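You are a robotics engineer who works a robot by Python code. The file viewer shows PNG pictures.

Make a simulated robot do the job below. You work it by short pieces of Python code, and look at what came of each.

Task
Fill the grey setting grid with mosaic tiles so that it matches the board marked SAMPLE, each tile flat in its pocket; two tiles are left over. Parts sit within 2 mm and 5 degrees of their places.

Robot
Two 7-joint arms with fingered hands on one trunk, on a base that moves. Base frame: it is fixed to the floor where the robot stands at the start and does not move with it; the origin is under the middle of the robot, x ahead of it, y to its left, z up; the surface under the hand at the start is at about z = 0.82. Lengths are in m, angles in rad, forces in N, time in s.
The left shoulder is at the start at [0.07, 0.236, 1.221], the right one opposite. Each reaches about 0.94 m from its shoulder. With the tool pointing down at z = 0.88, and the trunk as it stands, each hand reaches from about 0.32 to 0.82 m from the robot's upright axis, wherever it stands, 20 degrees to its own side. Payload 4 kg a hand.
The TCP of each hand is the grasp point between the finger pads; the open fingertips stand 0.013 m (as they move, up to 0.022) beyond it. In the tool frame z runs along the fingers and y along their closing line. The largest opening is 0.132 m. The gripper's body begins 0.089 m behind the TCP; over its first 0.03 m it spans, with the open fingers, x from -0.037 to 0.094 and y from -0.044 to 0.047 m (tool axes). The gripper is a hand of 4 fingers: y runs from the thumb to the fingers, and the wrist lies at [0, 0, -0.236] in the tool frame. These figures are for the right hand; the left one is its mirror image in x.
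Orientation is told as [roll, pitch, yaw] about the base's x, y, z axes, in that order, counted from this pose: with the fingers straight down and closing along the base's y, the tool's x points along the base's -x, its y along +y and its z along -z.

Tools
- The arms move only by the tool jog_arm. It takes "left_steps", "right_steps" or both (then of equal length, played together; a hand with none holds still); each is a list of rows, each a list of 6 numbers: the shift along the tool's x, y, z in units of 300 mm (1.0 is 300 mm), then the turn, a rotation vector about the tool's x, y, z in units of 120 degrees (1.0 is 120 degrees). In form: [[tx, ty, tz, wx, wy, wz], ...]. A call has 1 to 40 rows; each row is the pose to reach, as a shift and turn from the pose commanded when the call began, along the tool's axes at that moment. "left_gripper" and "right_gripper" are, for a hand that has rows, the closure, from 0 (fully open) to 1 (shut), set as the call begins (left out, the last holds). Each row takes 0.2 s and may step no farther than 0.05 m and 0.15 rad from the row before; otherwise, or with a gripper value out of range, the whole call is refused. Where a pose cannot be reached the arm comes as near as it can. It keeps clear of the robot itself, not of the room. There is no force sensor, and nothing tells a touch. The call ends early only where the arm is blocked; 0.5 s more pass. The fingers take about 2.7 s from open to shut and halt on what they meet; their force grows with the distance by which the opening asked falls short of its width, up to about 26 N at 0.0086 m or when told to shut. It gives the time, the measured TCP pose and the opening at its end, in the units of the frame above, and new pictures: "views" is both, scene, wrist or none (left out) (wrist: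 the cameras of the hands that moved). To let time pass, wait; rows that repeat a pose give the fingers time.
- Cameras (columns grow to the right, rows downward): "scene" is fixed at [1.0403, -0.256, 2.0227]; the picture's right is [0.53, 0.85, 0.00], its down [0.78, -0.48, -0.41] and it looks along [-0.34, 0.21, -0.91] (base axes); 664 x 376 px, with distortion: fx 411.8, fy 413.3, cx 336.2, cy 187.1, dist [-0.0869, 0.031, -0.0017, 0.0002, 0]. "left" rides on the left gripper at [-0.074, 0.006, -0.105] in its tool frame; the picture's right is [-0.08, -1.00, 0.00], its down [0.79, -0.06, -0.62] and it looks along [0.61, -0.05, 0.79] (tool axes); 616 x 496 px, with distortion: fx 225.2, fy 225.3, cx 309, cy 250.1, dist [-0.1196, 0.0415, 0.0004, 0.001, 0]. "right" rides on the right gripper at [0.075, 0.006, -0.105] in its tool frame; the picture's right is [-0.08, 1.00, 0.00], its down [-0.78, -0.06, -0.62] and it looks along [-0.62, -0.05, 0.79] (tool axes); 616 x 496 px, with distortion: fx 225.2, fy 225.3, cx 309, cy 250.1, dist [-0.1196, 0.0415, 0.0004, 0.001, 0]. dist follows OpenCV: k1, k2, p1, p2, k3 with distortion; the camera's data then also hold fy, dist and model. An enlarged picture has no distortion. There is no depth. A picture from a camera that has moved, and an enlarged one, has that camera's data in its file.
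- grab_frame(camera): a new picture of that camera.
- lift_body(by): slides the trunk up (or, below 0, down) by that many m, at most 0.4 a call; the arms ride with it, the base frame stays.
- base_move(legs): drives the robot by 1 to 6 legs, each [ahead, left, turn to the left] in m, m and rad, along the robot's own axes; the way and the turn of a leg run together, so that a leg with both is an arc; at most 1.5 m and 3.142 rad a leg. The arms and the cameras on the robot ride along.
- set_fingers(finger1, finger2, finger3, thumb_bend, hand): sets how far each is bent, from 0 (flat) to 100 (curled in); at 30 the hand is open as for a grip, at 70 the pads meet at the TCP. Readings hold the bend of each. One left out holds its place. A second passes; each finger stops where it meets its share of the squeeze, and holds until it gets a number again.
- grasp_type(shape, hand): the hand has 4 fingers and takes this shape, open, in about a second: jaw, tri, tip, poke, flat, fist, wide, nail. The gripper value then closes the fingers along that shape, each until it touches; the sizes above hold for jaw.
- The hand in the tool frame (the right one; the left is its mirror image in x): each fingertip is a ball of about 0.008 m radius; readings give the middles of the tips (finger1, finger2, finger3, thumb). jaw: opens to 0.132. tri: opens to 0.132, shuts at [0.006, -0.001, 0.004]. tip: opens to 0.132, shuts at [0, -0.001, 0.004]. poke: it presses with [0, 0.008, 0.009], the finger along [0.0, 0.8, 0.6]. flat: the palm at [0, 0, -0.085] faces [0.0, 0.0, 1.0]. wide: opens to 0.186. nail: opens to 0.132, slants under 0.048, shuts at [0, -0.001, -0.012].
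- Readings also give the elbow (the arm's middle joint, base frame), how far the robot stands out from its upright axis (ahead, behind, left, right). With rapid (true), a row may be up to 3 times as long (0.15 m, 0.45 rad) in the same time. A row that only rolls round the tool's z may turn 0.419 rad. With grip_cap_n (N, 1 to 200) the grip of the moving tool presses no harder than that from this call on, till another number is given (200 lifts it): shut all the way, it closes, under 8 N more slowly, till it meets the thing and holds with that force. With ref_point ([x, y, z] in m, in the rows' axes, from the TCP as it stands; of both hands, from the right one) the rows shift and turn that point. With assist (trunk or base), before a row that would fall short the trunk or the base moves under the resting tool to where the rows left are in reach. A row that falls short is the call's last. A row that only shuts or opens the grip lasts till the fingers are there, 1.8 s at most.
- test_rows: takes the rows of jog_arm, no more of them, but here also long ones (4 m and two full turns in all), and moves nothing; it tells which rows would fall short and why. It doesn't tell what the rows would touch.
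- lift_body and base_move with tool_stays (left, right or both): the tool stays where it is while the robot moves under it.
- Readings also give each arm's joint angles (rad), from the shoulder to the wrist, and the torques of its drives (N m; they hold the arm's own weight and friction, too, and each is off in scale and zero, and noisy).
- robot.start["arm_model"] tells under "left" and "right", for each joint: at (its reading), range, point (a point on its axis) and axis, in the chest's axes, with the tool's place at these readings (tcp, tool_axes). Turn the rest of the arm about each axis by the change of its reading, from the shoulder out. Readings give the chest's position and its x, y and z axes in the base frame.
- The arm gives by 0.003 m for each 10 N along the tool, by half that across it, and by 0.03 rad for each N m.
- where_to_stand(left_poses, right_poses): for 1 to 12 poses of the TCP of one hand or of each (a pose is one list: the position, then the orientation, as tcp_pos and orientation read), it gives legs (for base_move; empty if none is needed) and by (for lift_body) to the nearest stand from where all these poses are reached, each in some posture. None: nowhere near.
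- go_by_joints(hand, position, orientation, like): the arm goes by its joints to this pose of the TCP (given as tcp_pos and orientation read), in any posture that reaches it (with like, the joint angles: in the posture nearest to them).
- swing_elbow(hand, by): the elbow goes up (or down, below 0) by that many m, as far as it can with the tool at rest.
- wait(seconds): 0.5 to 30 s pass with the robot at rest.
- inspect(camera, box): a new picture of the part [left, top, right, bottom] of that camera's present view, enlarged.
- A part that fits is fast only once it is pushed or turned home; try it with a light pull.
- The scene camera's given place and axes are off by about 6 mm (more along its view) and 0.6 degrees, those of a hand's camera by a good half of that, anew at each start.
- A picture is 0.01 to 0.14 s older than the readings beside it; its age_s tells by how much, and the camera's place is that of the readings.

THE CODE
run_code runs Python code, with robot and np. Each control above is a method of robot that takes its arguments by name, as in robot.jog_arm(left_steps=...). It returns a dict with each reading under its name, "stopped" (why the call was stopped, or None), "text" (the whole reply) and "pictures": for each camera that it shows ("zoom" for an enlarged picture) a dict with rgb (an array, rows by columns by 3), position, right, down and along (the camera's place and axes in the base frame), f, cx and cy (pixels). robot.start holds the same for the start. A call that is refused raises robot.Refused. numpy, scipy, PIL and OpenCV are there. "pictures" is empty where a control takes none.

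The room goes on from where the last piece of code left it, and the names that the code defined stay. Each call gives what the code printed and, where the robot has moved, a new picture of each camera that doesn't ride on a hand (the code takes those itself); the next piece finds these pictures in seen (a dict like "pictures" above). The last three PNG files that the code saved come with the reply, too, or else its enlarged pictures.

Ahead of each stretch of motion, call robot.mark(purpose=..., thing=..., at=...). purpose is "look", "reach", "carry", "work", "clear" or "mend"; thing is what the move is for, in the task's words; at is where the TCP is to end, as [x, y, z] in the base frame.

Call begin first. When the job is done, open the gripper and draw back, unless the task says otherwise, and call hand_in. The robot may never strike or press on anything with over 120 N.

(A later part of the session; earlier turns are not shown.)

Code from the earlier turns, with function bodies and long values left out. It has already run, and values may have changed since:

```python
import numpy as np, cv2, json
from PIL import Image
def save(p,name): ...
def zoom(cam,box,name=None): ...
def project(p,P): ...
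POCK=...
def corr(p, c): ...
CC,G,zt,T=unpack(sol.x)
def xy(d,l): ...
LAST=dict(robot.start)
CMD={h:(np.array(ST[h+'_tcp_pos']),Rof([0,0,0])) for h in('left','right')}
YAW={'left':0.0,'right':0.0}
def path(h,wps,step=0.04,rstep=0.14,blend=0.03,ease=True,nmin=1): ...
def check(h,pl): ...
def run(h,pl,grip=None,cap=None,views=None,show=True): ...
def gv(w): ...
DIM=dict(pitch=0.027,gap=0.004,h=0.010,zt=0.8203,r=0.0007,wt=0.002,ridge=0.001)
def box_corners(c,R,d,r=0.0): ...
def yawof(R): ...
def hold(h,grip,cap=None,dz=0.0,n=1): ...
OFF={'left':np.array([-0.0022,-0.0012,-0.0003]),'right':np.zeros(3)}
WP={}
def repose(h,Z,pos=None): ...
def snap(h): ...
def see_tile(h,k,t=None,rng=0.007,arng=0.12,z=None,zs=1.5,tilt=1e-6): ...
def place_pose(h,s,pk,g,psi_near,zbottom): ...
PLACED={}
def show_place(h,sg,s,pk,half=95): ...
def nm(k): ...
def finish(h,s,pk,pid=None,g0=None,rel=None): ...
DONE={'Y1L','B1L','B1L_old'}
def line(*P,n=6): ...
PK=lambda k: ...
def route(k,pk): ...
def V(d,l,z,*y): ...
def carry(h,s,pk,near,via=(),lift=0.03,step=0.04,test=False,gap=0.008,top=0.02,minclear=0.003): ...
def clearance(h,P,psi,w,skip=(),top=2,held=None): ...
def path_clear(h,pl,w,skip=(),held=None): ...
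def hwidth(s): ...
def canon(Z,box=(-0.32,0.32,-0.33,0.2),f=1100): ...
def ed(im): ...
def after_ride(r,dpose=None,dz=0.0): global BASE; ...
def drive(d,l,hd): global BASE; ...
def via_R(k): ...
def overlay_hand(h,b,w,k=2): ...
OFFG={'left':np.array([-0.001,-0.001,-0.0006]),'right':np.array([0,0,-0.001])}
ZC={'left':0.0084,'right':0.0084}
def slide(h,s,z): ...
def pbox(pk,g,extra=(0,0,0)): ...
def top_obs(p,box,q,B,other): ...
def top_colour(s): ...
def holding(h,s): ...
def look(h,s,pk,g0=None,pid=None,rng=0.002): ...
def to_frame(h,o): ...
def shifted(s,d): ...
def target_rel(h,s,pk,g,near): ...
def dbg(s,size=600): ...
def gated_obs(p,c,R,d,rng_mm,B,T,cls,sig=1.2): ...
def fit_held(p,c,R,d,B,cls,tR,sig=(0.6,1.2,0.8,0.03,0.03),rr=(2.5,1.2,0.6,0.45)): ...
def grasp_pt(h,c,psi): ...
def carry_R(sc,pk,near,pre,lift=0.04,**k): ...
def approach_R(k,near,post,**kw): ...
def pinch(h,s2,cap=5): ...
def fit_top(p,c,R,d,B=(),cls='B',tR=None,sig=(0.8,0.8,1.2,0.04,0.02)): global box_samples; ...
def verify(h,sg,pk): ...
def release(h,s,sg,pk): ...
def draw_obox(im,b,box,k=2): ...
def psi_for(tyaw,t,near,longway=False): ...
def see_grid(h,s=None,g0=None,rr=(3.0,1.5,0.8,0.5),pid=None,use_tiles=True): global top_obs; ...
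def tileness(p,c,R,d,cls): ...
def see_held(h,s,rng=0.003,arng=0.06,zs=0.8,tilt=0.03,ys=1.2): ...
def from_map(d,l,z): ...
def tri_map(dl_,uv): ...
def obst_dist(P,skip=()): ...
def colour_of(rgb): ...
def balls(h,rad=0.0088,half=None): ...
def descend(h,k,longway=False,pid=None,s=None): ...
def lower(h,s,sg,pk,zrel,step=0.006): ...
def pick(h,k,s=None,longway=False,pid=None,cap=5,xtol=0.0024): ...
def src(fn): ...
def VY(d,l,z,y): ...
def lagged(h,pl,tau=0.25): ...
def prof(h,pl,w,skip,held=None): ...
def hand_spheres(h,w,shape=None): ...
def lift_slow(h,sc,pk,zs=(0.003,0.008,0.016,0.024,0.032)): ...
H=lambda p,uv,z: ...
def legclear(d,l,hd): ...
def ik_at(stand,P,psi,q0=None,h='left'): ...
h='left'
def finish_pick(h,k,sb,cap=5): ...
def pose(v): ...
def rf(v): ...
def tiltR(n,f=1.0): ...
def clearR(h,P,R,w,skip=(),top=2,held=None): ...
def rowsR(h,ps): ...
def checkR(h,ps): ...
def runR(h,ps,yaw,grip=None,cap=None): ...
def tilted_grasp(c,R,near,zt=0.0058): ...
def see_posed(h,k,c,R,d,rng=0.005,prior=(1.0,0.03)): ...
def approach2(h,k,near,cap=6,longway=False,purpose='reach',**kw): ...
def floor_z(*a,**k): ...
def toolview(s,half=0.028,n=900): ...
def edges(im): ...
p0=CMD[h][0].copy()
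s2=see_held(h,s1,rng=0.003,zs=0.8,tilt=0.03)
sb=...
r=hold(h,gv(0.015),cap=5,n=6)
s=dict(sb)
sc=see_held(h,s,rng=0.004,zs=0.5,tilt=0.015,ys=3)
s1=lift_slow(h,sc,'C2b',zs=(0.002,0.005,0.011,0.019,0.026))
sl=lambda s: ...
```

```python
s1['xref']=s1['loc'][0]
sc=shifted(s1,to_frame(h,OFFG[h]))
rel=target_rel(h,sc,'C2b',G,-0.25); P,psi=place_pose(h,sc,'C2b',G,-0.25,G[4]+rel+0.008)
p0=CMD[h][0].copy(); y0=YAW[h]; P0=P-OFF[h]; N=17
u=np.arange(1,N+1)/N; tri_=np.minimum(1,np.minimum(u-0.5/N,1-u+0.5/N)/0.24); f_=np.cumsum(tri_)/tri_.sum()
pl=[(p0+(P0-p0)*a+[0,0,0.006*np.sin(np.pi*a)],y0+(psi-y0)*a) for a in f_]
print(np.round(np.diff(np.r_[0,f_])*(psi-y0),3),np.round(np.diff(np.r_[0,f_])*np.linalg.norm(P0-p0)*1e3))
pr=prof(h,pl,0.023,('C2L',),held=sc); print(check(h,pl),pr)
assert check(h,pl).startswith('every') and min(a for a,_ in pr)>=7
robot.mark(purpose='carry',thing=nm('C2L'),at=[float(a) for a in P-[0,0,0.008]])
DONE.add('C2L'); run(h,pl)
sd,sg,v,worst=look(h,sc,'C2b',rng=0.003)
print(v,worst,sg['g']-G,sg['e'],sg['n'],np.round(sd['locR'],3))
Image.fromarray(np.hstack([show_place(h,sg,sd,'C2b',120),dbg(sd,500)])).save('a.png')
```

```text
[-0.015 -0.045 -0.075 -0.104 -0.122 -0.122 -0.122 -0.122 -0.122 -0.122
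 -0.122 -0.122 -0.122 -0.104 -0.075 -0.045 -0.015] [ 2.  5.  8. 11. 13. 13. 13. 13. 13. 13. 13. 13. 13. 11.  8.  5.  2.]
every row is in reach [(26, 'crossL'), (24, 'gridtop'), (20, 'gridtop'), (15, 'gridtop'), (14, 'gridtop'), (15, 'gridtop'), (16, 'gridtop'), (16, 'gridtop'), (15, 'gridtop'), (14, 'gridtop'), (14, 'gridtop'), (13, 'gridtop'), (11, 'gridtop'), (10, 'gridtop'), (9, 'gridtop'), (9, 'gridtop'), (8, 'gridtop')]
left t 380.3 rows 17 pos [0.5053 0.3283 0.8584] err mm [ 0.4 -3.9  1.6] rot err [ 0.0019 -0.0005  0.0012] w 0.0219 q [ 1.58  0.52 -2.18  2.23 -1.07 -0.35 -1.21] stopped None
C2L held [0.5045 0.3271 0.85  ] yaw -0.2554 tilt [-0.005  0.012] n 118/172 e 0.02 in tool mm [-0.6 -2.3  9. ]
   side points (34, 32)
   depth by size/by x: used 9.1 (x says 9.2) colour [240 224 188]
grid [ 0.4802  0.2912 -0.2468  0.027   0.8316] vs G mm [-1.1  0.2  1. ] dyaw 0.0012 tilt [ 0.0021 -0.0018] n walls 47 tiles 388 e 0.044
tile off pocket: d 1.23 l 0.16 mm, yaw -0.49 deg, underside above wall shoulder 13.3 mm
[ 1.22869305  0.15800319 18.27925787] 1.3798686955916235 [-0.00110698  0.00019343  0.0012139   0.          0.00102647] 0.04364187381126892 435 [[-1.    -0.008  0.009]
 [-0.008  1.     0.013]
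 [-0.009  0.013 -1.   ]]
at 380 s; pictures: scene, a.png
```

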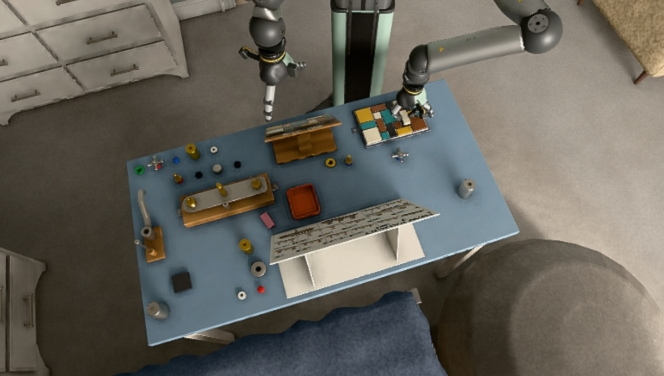

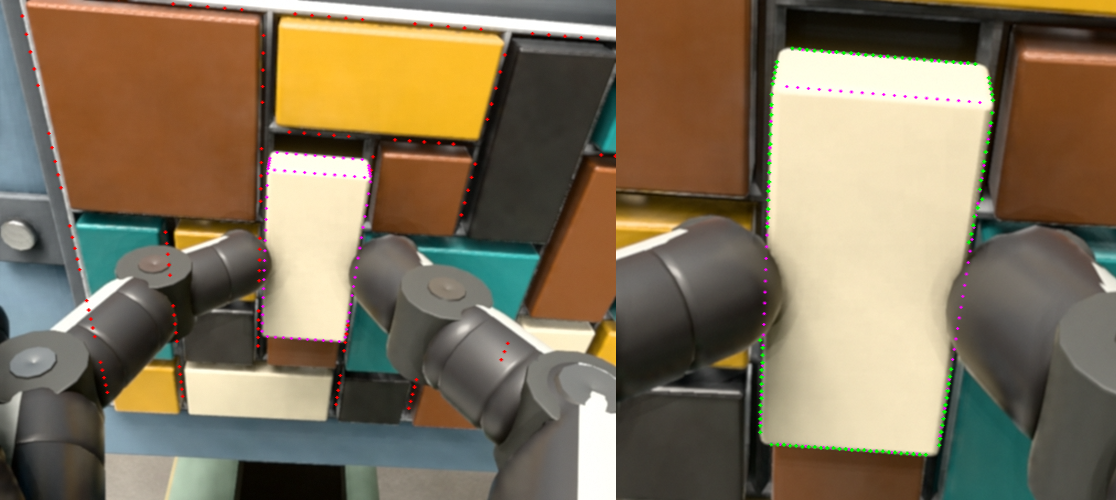

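```python
ok,sf,sg,q=finish(h,sd,'C2b',g0=sg['g'])
print(ok)
if q is not None: Image.fromarray(q['im']).save('b.png')
```

```text
C2L held [0.5045 0.3271 0.85  ] yaw -0.2553 tilt [-0.005  0.013] n 117/172 e 0.02 in tool mm [-0.6 -2.3  9. ]
   side points (33, 32)
   depth by size/by x: used 9.1 (x says 9.2) colour [252 235 197]
grid [ 0.4802  0.2912 -0.2469  0.027   0.8316] vs G mm [-1.1  0.2  1. ] dyaw 0.0011 tilt [ 0.002 -0.002] n walls 42 tiles 383 e 0.049
tile off pocket: d 1.22 l 0.15 mm, yaw -0.48 deg, underside above wall shoulder 13.3 mm
left t 381.1 rows 3 pos [0.5046 0.3302 0.8522] err mm [ 0.6 -2.1  2.4] rot err [0.0044 0.001  0.0029] w 0.0219 q [ 1.56  0.52 -2.18  2.22 -1.06 -0.37 -1.21] stopped None
C2L held [0.5034 0.3272 0.8429] yaw -0.2451 tilt [0.    0.012] n 118/172 e 0.03 in tool mm [-0.5 -2.3  9.1]
   side points (34, 32)
   depth by size/by x: used 9.2 (x says 9.2) colour [239 223 186]
grid [ 0.4805  0.2903 -0.2475  0.027   0.8318] vs G mm [-0.8 -0.7  1.2] dyaw 0.0005 tilt [ 0.0009 -0.0011] n walls 31 tiles 298 e 0.046
tile off pocket: d -0.32 l 0.86 mm, yaw 0.14 deg, underside above wall shoulder 6.1 mm
left t 382.6 rows 1 pos [0.5047 0.3301 0.8525] err mm [ 0.7 -2.2  2.7] rot err [0.0024 0.0015 0.0009] w 0.0349 q [ 1.56  0.52 -2.18  2.22 -1.06 -0.37 -1.21] stopped None
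C2b in C2b [0.5036 0.3259 0.8319] yaw -0.2354 tilt [ 0.017 -0.007] n 135/136 e 0.03 in tool mm [-1.  -3.5 20.1]
tile off pocket: d 0.18 l -0.33 mm, yaw 0.69 deg, underside above wall shoulder -4.8 mm
   if flat on the floor: d 0.43 l -0.31 colour C
True
at 383 s; pictures: scene, a.png, b.png
```

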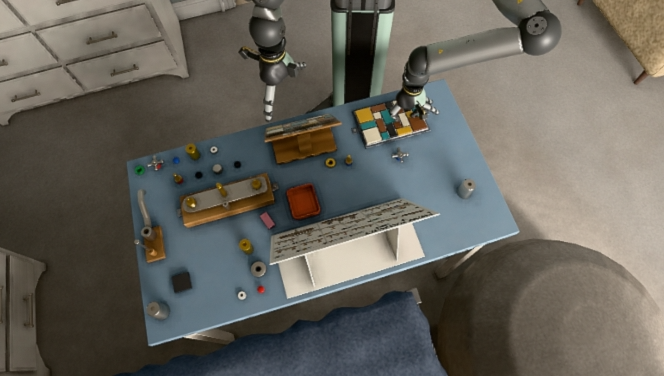

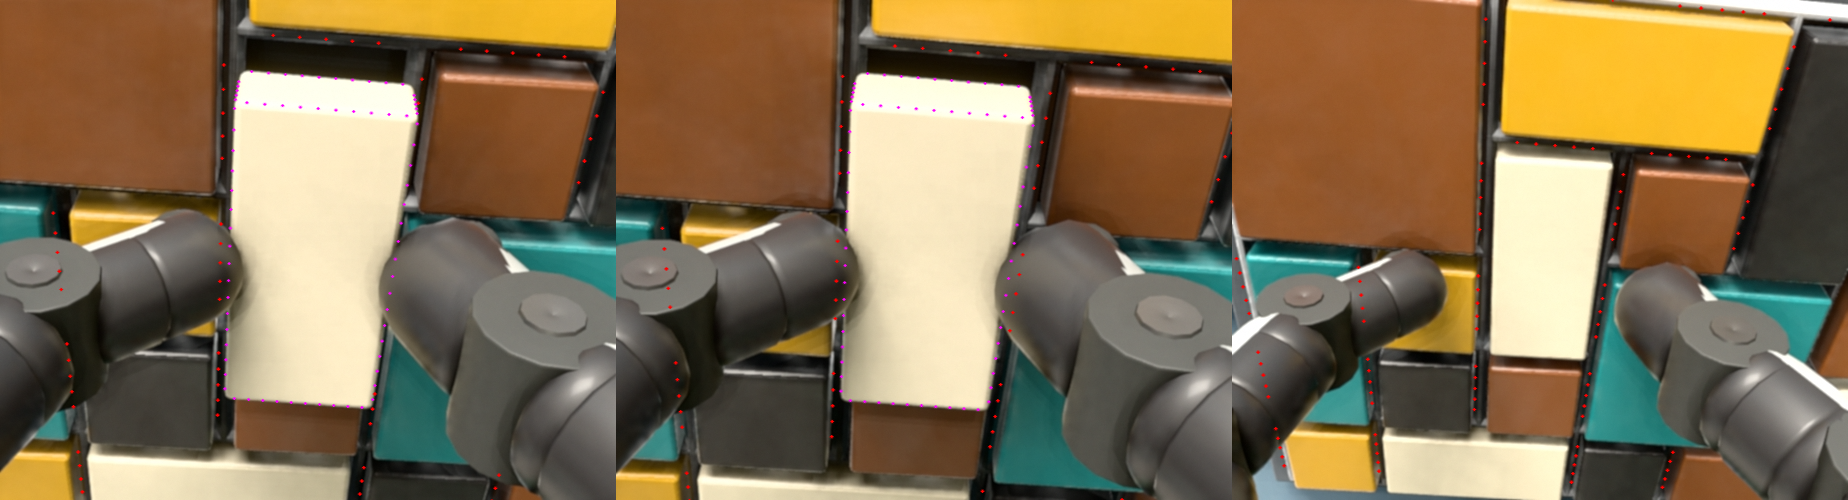

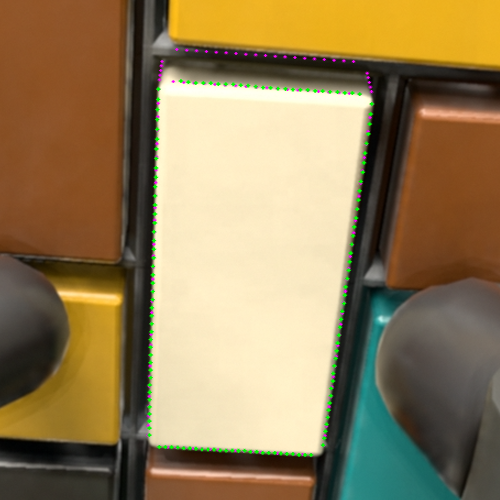

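```python
cur=CMD[h][0]+OFF[h]; Pp=np.array(V(0.44,0.57,1.0))
pl=path(h,[(cur+[0,0,0.06]-OFF[h],YAW[h]),(Pp-OFF[h],YAW[h])],step=0.04,blend=0.04)
pl=[(CMD[h][0]+[0,0,0.012],YAW[h])]+[q_ for q_ in pl if np.linalg.norm(q_[0]-CMD[h][0])>0.02]
print(check(h,pl),prof(h,pl,0.1,()))
assert check(h,pl).startswith('every')
robot.mark(purpose='clear',thing='mosaic tiles',at=[float(a) for a in Pp])
run(h,pl,grip=0.0,cap=200)
ZG=zoom('scene',[345,88,440,152],'a.png')
bl=snap('left'); save(bl,'b.png')
br=snap('right'); save(br,'c.png')
print(LAST['left_width'],LAST['right_width'])
```

```text
left hand would fall short: row 8 (row 8: joint 4, 5 at its end (1 is at the shoulder); short by 0.011 m and 0.0 rad; the last pose is in reach with the trunk moved by 0.05 m; with assist the robot looks for a place from which the rows are in reach) [(15, 'gridtop'), (26, 'gridtop'), (62, 'gridtop'), (88, 'gridtop'), (109, 'gridtop'), (130, 'gridtop'), (145, 'gridtop'), (151, 'gridtop')]
Traceback (most recent call last):
  File "code208", line 5, in <module>
    assert check(h,pl).startswith('every')
           ~~~~~~~~~~~~~~~~~~~~~~^^^^^^^^^
AssertionError
at 383 s; pictures: scene
```

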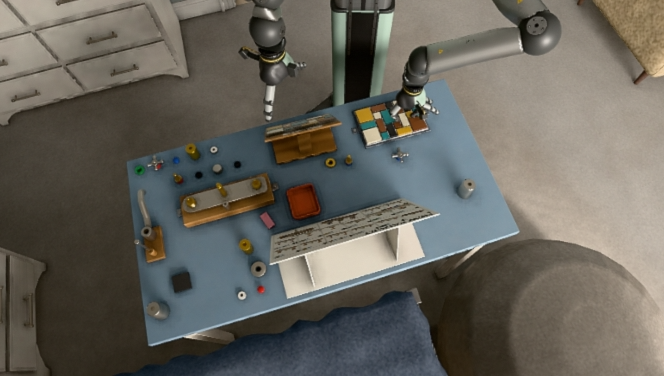

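```python
Pp=np.array(V(0.475,0.565,0.995))
pl=path(h,[(cur+[0,0,0.06]-OFF[h],YAW[h]),(Pp-OFF[h],YAW[h])],step=0.04,blend=0.04)
pl=[(CMD[h][0]+[0,0,0.012],YAW[h])]+[q_ for q_ in pl if np.linalg.norm(q_[0]-CMD[h][0])>0.02]
print(check(h,pl),prof(h,pl,0.1,()))
assert check(h,pl).startswith('every')
robot.mark(purpose='clear',thing='mosaic tiles',at=[float(a) for a in Pp])
run(h,pl,grip=0.0,cap=200)
ZG=zoom('scene',[345,88,440,152],'a.png')
bl=snap('left'); save(bl,'b.png')
br=snap('right'); save(br,'c.png')
print(LAST['left_width'],LAST['right_width'])
```

```text
every row is in reach [(15, 'gridtop'), (55, 'gridtop'), (79, 'gridtop'), (96, 'gridtop'), (113, 'gridtop'), (129, 'gridtop'), (141, 'gridtop'), (147, 'gridtop')]
left t 384.9 rows 8 pos [0.5995 0.4306 0.9946] err mm [-1.  -2.1  1.8] rot err [-0.0029  0.0007  0.0049] w 0.1319 q [ 2.02  1.07 -2.17  2.41 -1.28 -0.01 -1.53] stopped None
0.1319 0.1316
at 385 s; pictures: scene, a.png, b.png, c.png
```

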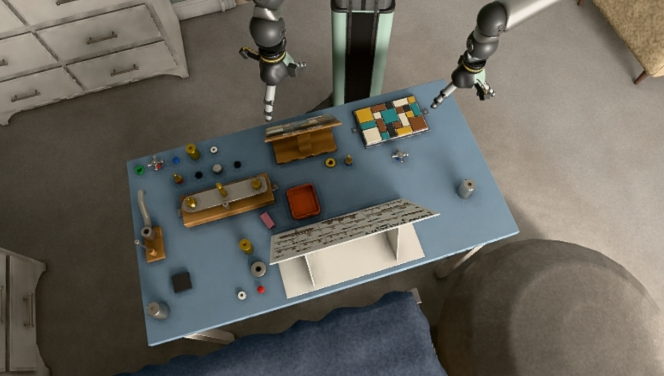

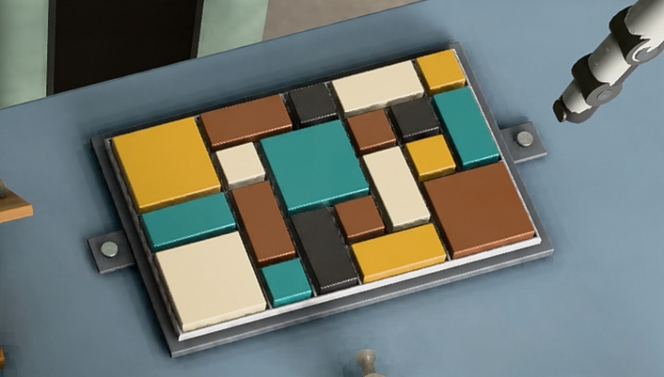

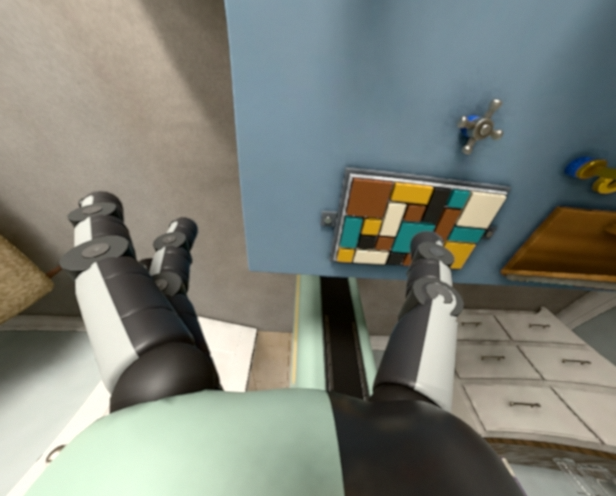

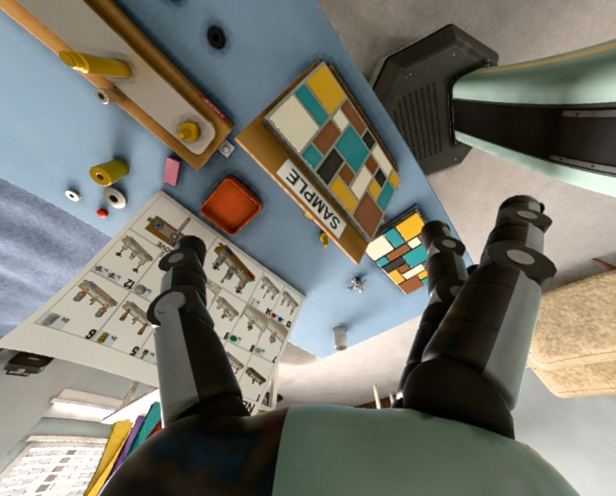

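```python
ZS=corr(repose('right',zoom('right',[215,50,445,262])),CC['right'])
# sample plane: through the modelled slab face
def plane_view(p,O,ex,ey,w,hh,n=700):
    a,b_=np.meshgrid(np.linspace(-w/2,w/2,n),np.linspace(hh/2,-hh/2,int(n*hh/w)))
    uv=project(p,O+a.reshape(-1,1)*ex+b_.reshape(-1,1)*ey).astype(np.float32).reshape(*a.shape,2)
    return cv2.remap(np.ascontiguousarray(p['rgb']).astype(np.uint8),uv[...,0],uv[...,1],cv2.INTER_CUBIC)
el=np.r_[xy(0,1),0]; ed_=np.r_[xy(1,0),0]
up=ed_*0.128+np.array([0,0,0.141]); up/=np.linalg.norm(up); nrm=np.cross(-el,up)
O=np.r_[xy(0.379,0.0935),0.82+0.0825]+nrm*0.012
A=plane_view(ZS,O,-el,up,0.28,0.22)
pg=corr(ZG,CC['scene'])
B_=plane_view(pg,np.r_[G[:2],0.8361],-el,ed_,0.28,0.22)
Image.fromarray(np.hstack([A,B_])).save('a.png')
ZL=corr(repose('left',zoom('left',[325,150,520,285])),CC['left'])
sgF=see_grid('left',None,g0=G)
def overlay(p,g):
    im=cv2.resize(np.ascontiguousarray(p['rgb']).astype(np.uint8),None,fx=2,fy=2,interpolation=cv2.INTER_CUBIC)
    for k in POCK:
        c,R,d=pbox(k,g); C=box_corners(c,R,d)[:4]
        for q_ in project(p,C): cv2.circle(im,tuple(np.round((q_*2+0.5)*16).astype(int)),40,(255,0,255),-1,cv2.LINE_AA,4)
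    return im
Image.fromarray(overlay(pg,G)).save('b.png'); Image.fromarray(overlay(ZL,sgF['g'])).save('c.png')
print(len(POCK),sorted(PLACED))
```

```text
grid [ 0.4823  0.2901 -0.245   0.027   0.8313] vs G mm [ 1.  -0.9  0.8] dyaw 0.003 tilt [0.0004 0.0005] n walls 74 tiles 371 e 0.049
20 ['B1a', 'B1b', 'B2a', 'B2b', 'B4', 'C1', 'C2a', 'C2b', 'C4', 'D1a', 'D1b', 'D2', 'T1', 'T2a', 'T2b', 'T4', 'Y1a', 'Y1b', 'Y2', 'Y4']
at 385 s; pictures: a.png, b.png, c.png
```

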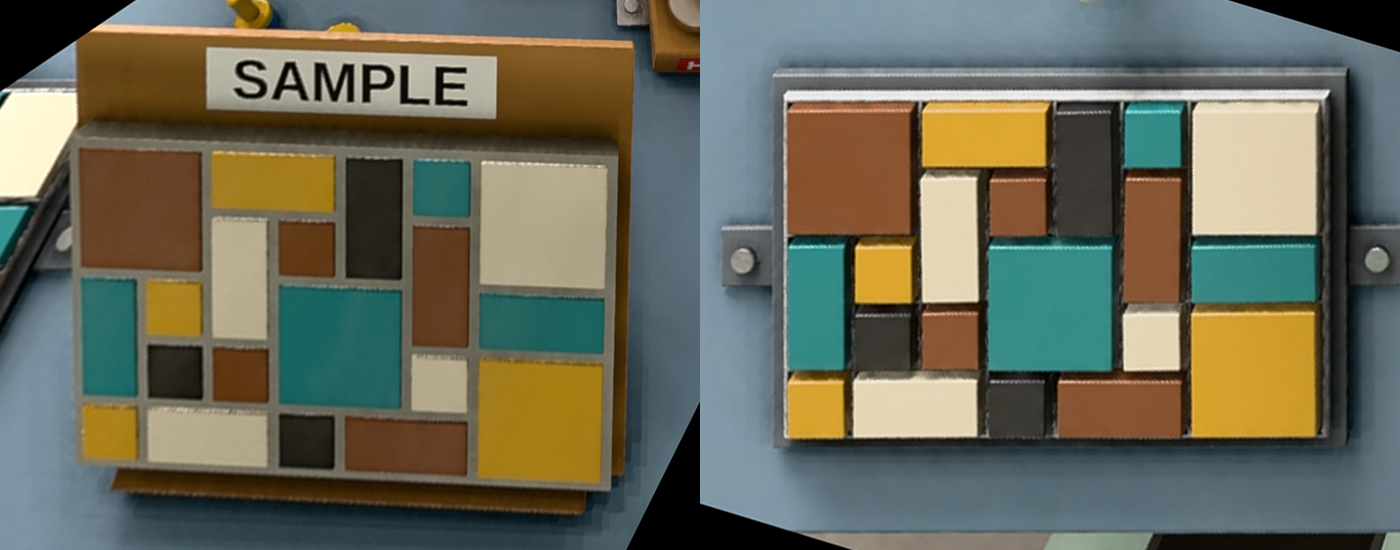

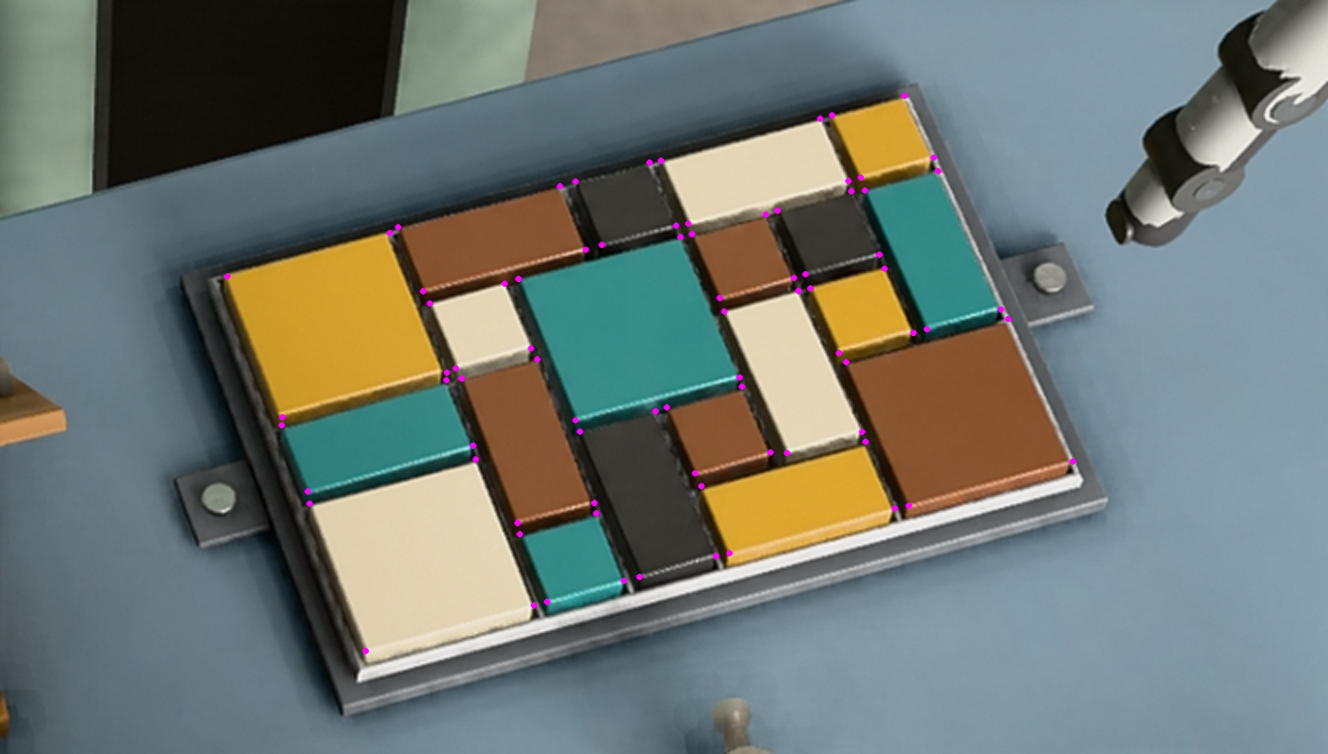

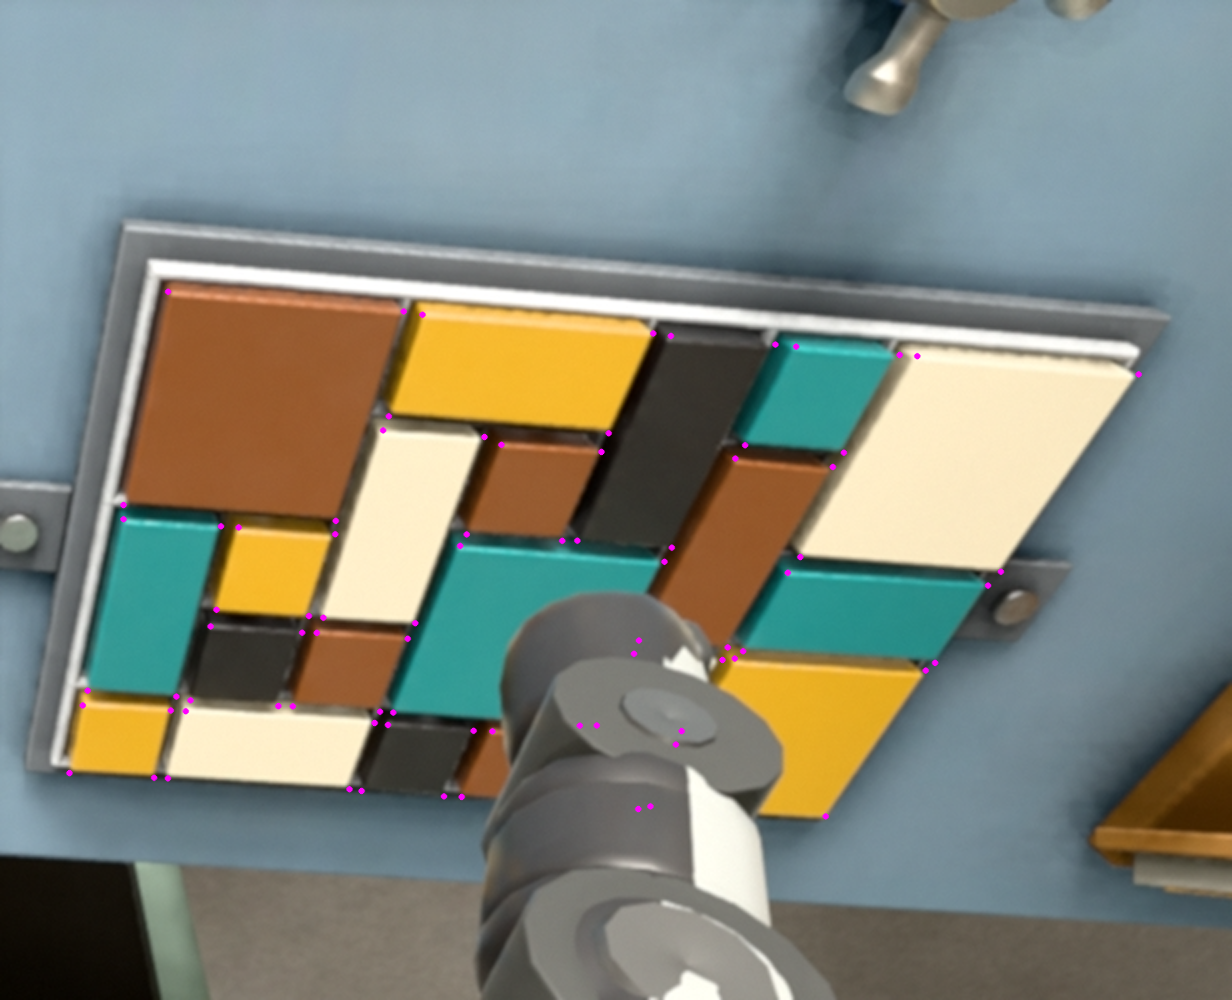

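```python
now=robot.grab_frame(camera='scene')['pictures']['scene']['rgb'].astype(np.uint8)
st=robot.start['pictures']['scene']['rgb'].astype(np.uint8)
cr=lambda im: cv2.resize(np.ascontiguousarray(im[70:355,115:530]),None,fx=2.4,fy=2.4,interpolation=cv2.INTER_CUBIC)
Image.fromarray(np.vstack([cr(st),cr(now)])).save('a.png')
a=cv2.GaussianBlur(st.astype(np.float32),(0,0),0.8); b_=cv2.GaussianBlur(now.astype(np.float32),(0,0),0.8)
b_*=np.median(a[150:300,150:500].reshape(-1,3),0)/np.median(b_[150:300,150:500].reshape(-1,3),0)
df=np.clip(np.abs(a-b_).max(2)*4,0,255).astype(np.uint8)
Image.fromarray(cr(df)).save('b.png')
print(LAST['left_tcp_pos'],LAST['right_tcp_pos'],LAST['left_width'],LAST['right_width'])
```

```text
[0.5995, 0.4306, 0.9946] [0.4002, -0.0463, 1.1211] 0.1319 0.1316
at 385 s; pictures: a.png, b.png
```

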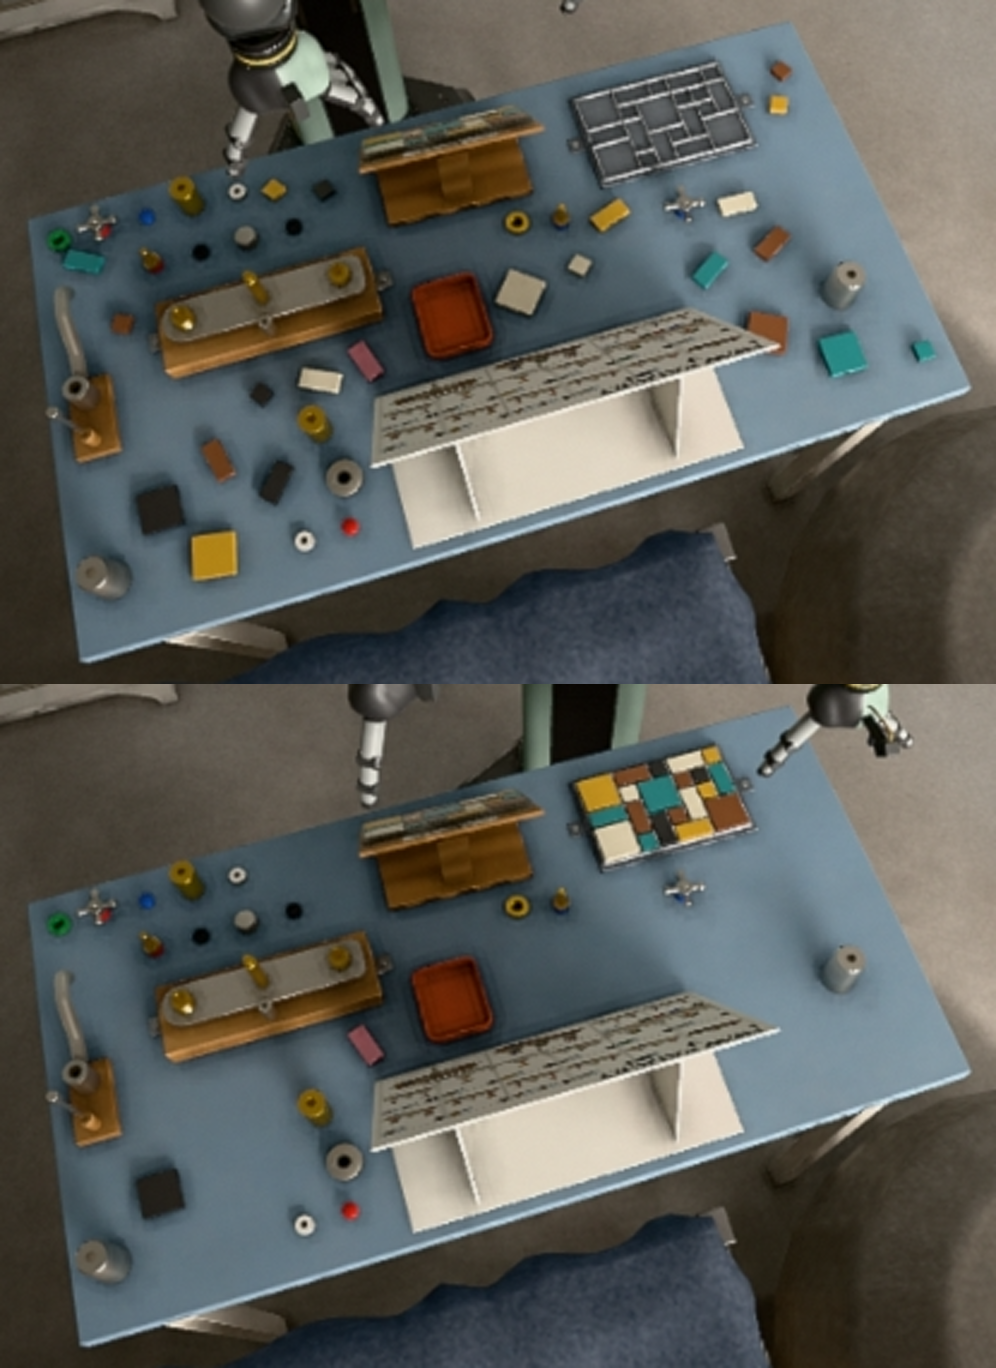

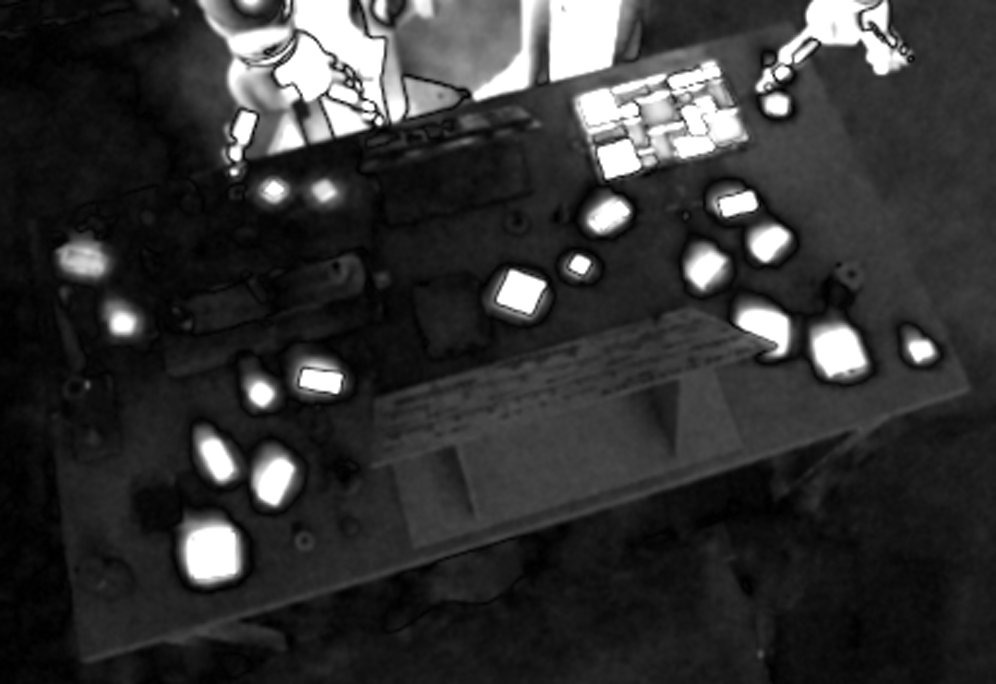

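Request:
hand_in()

```text
Handed in.
```

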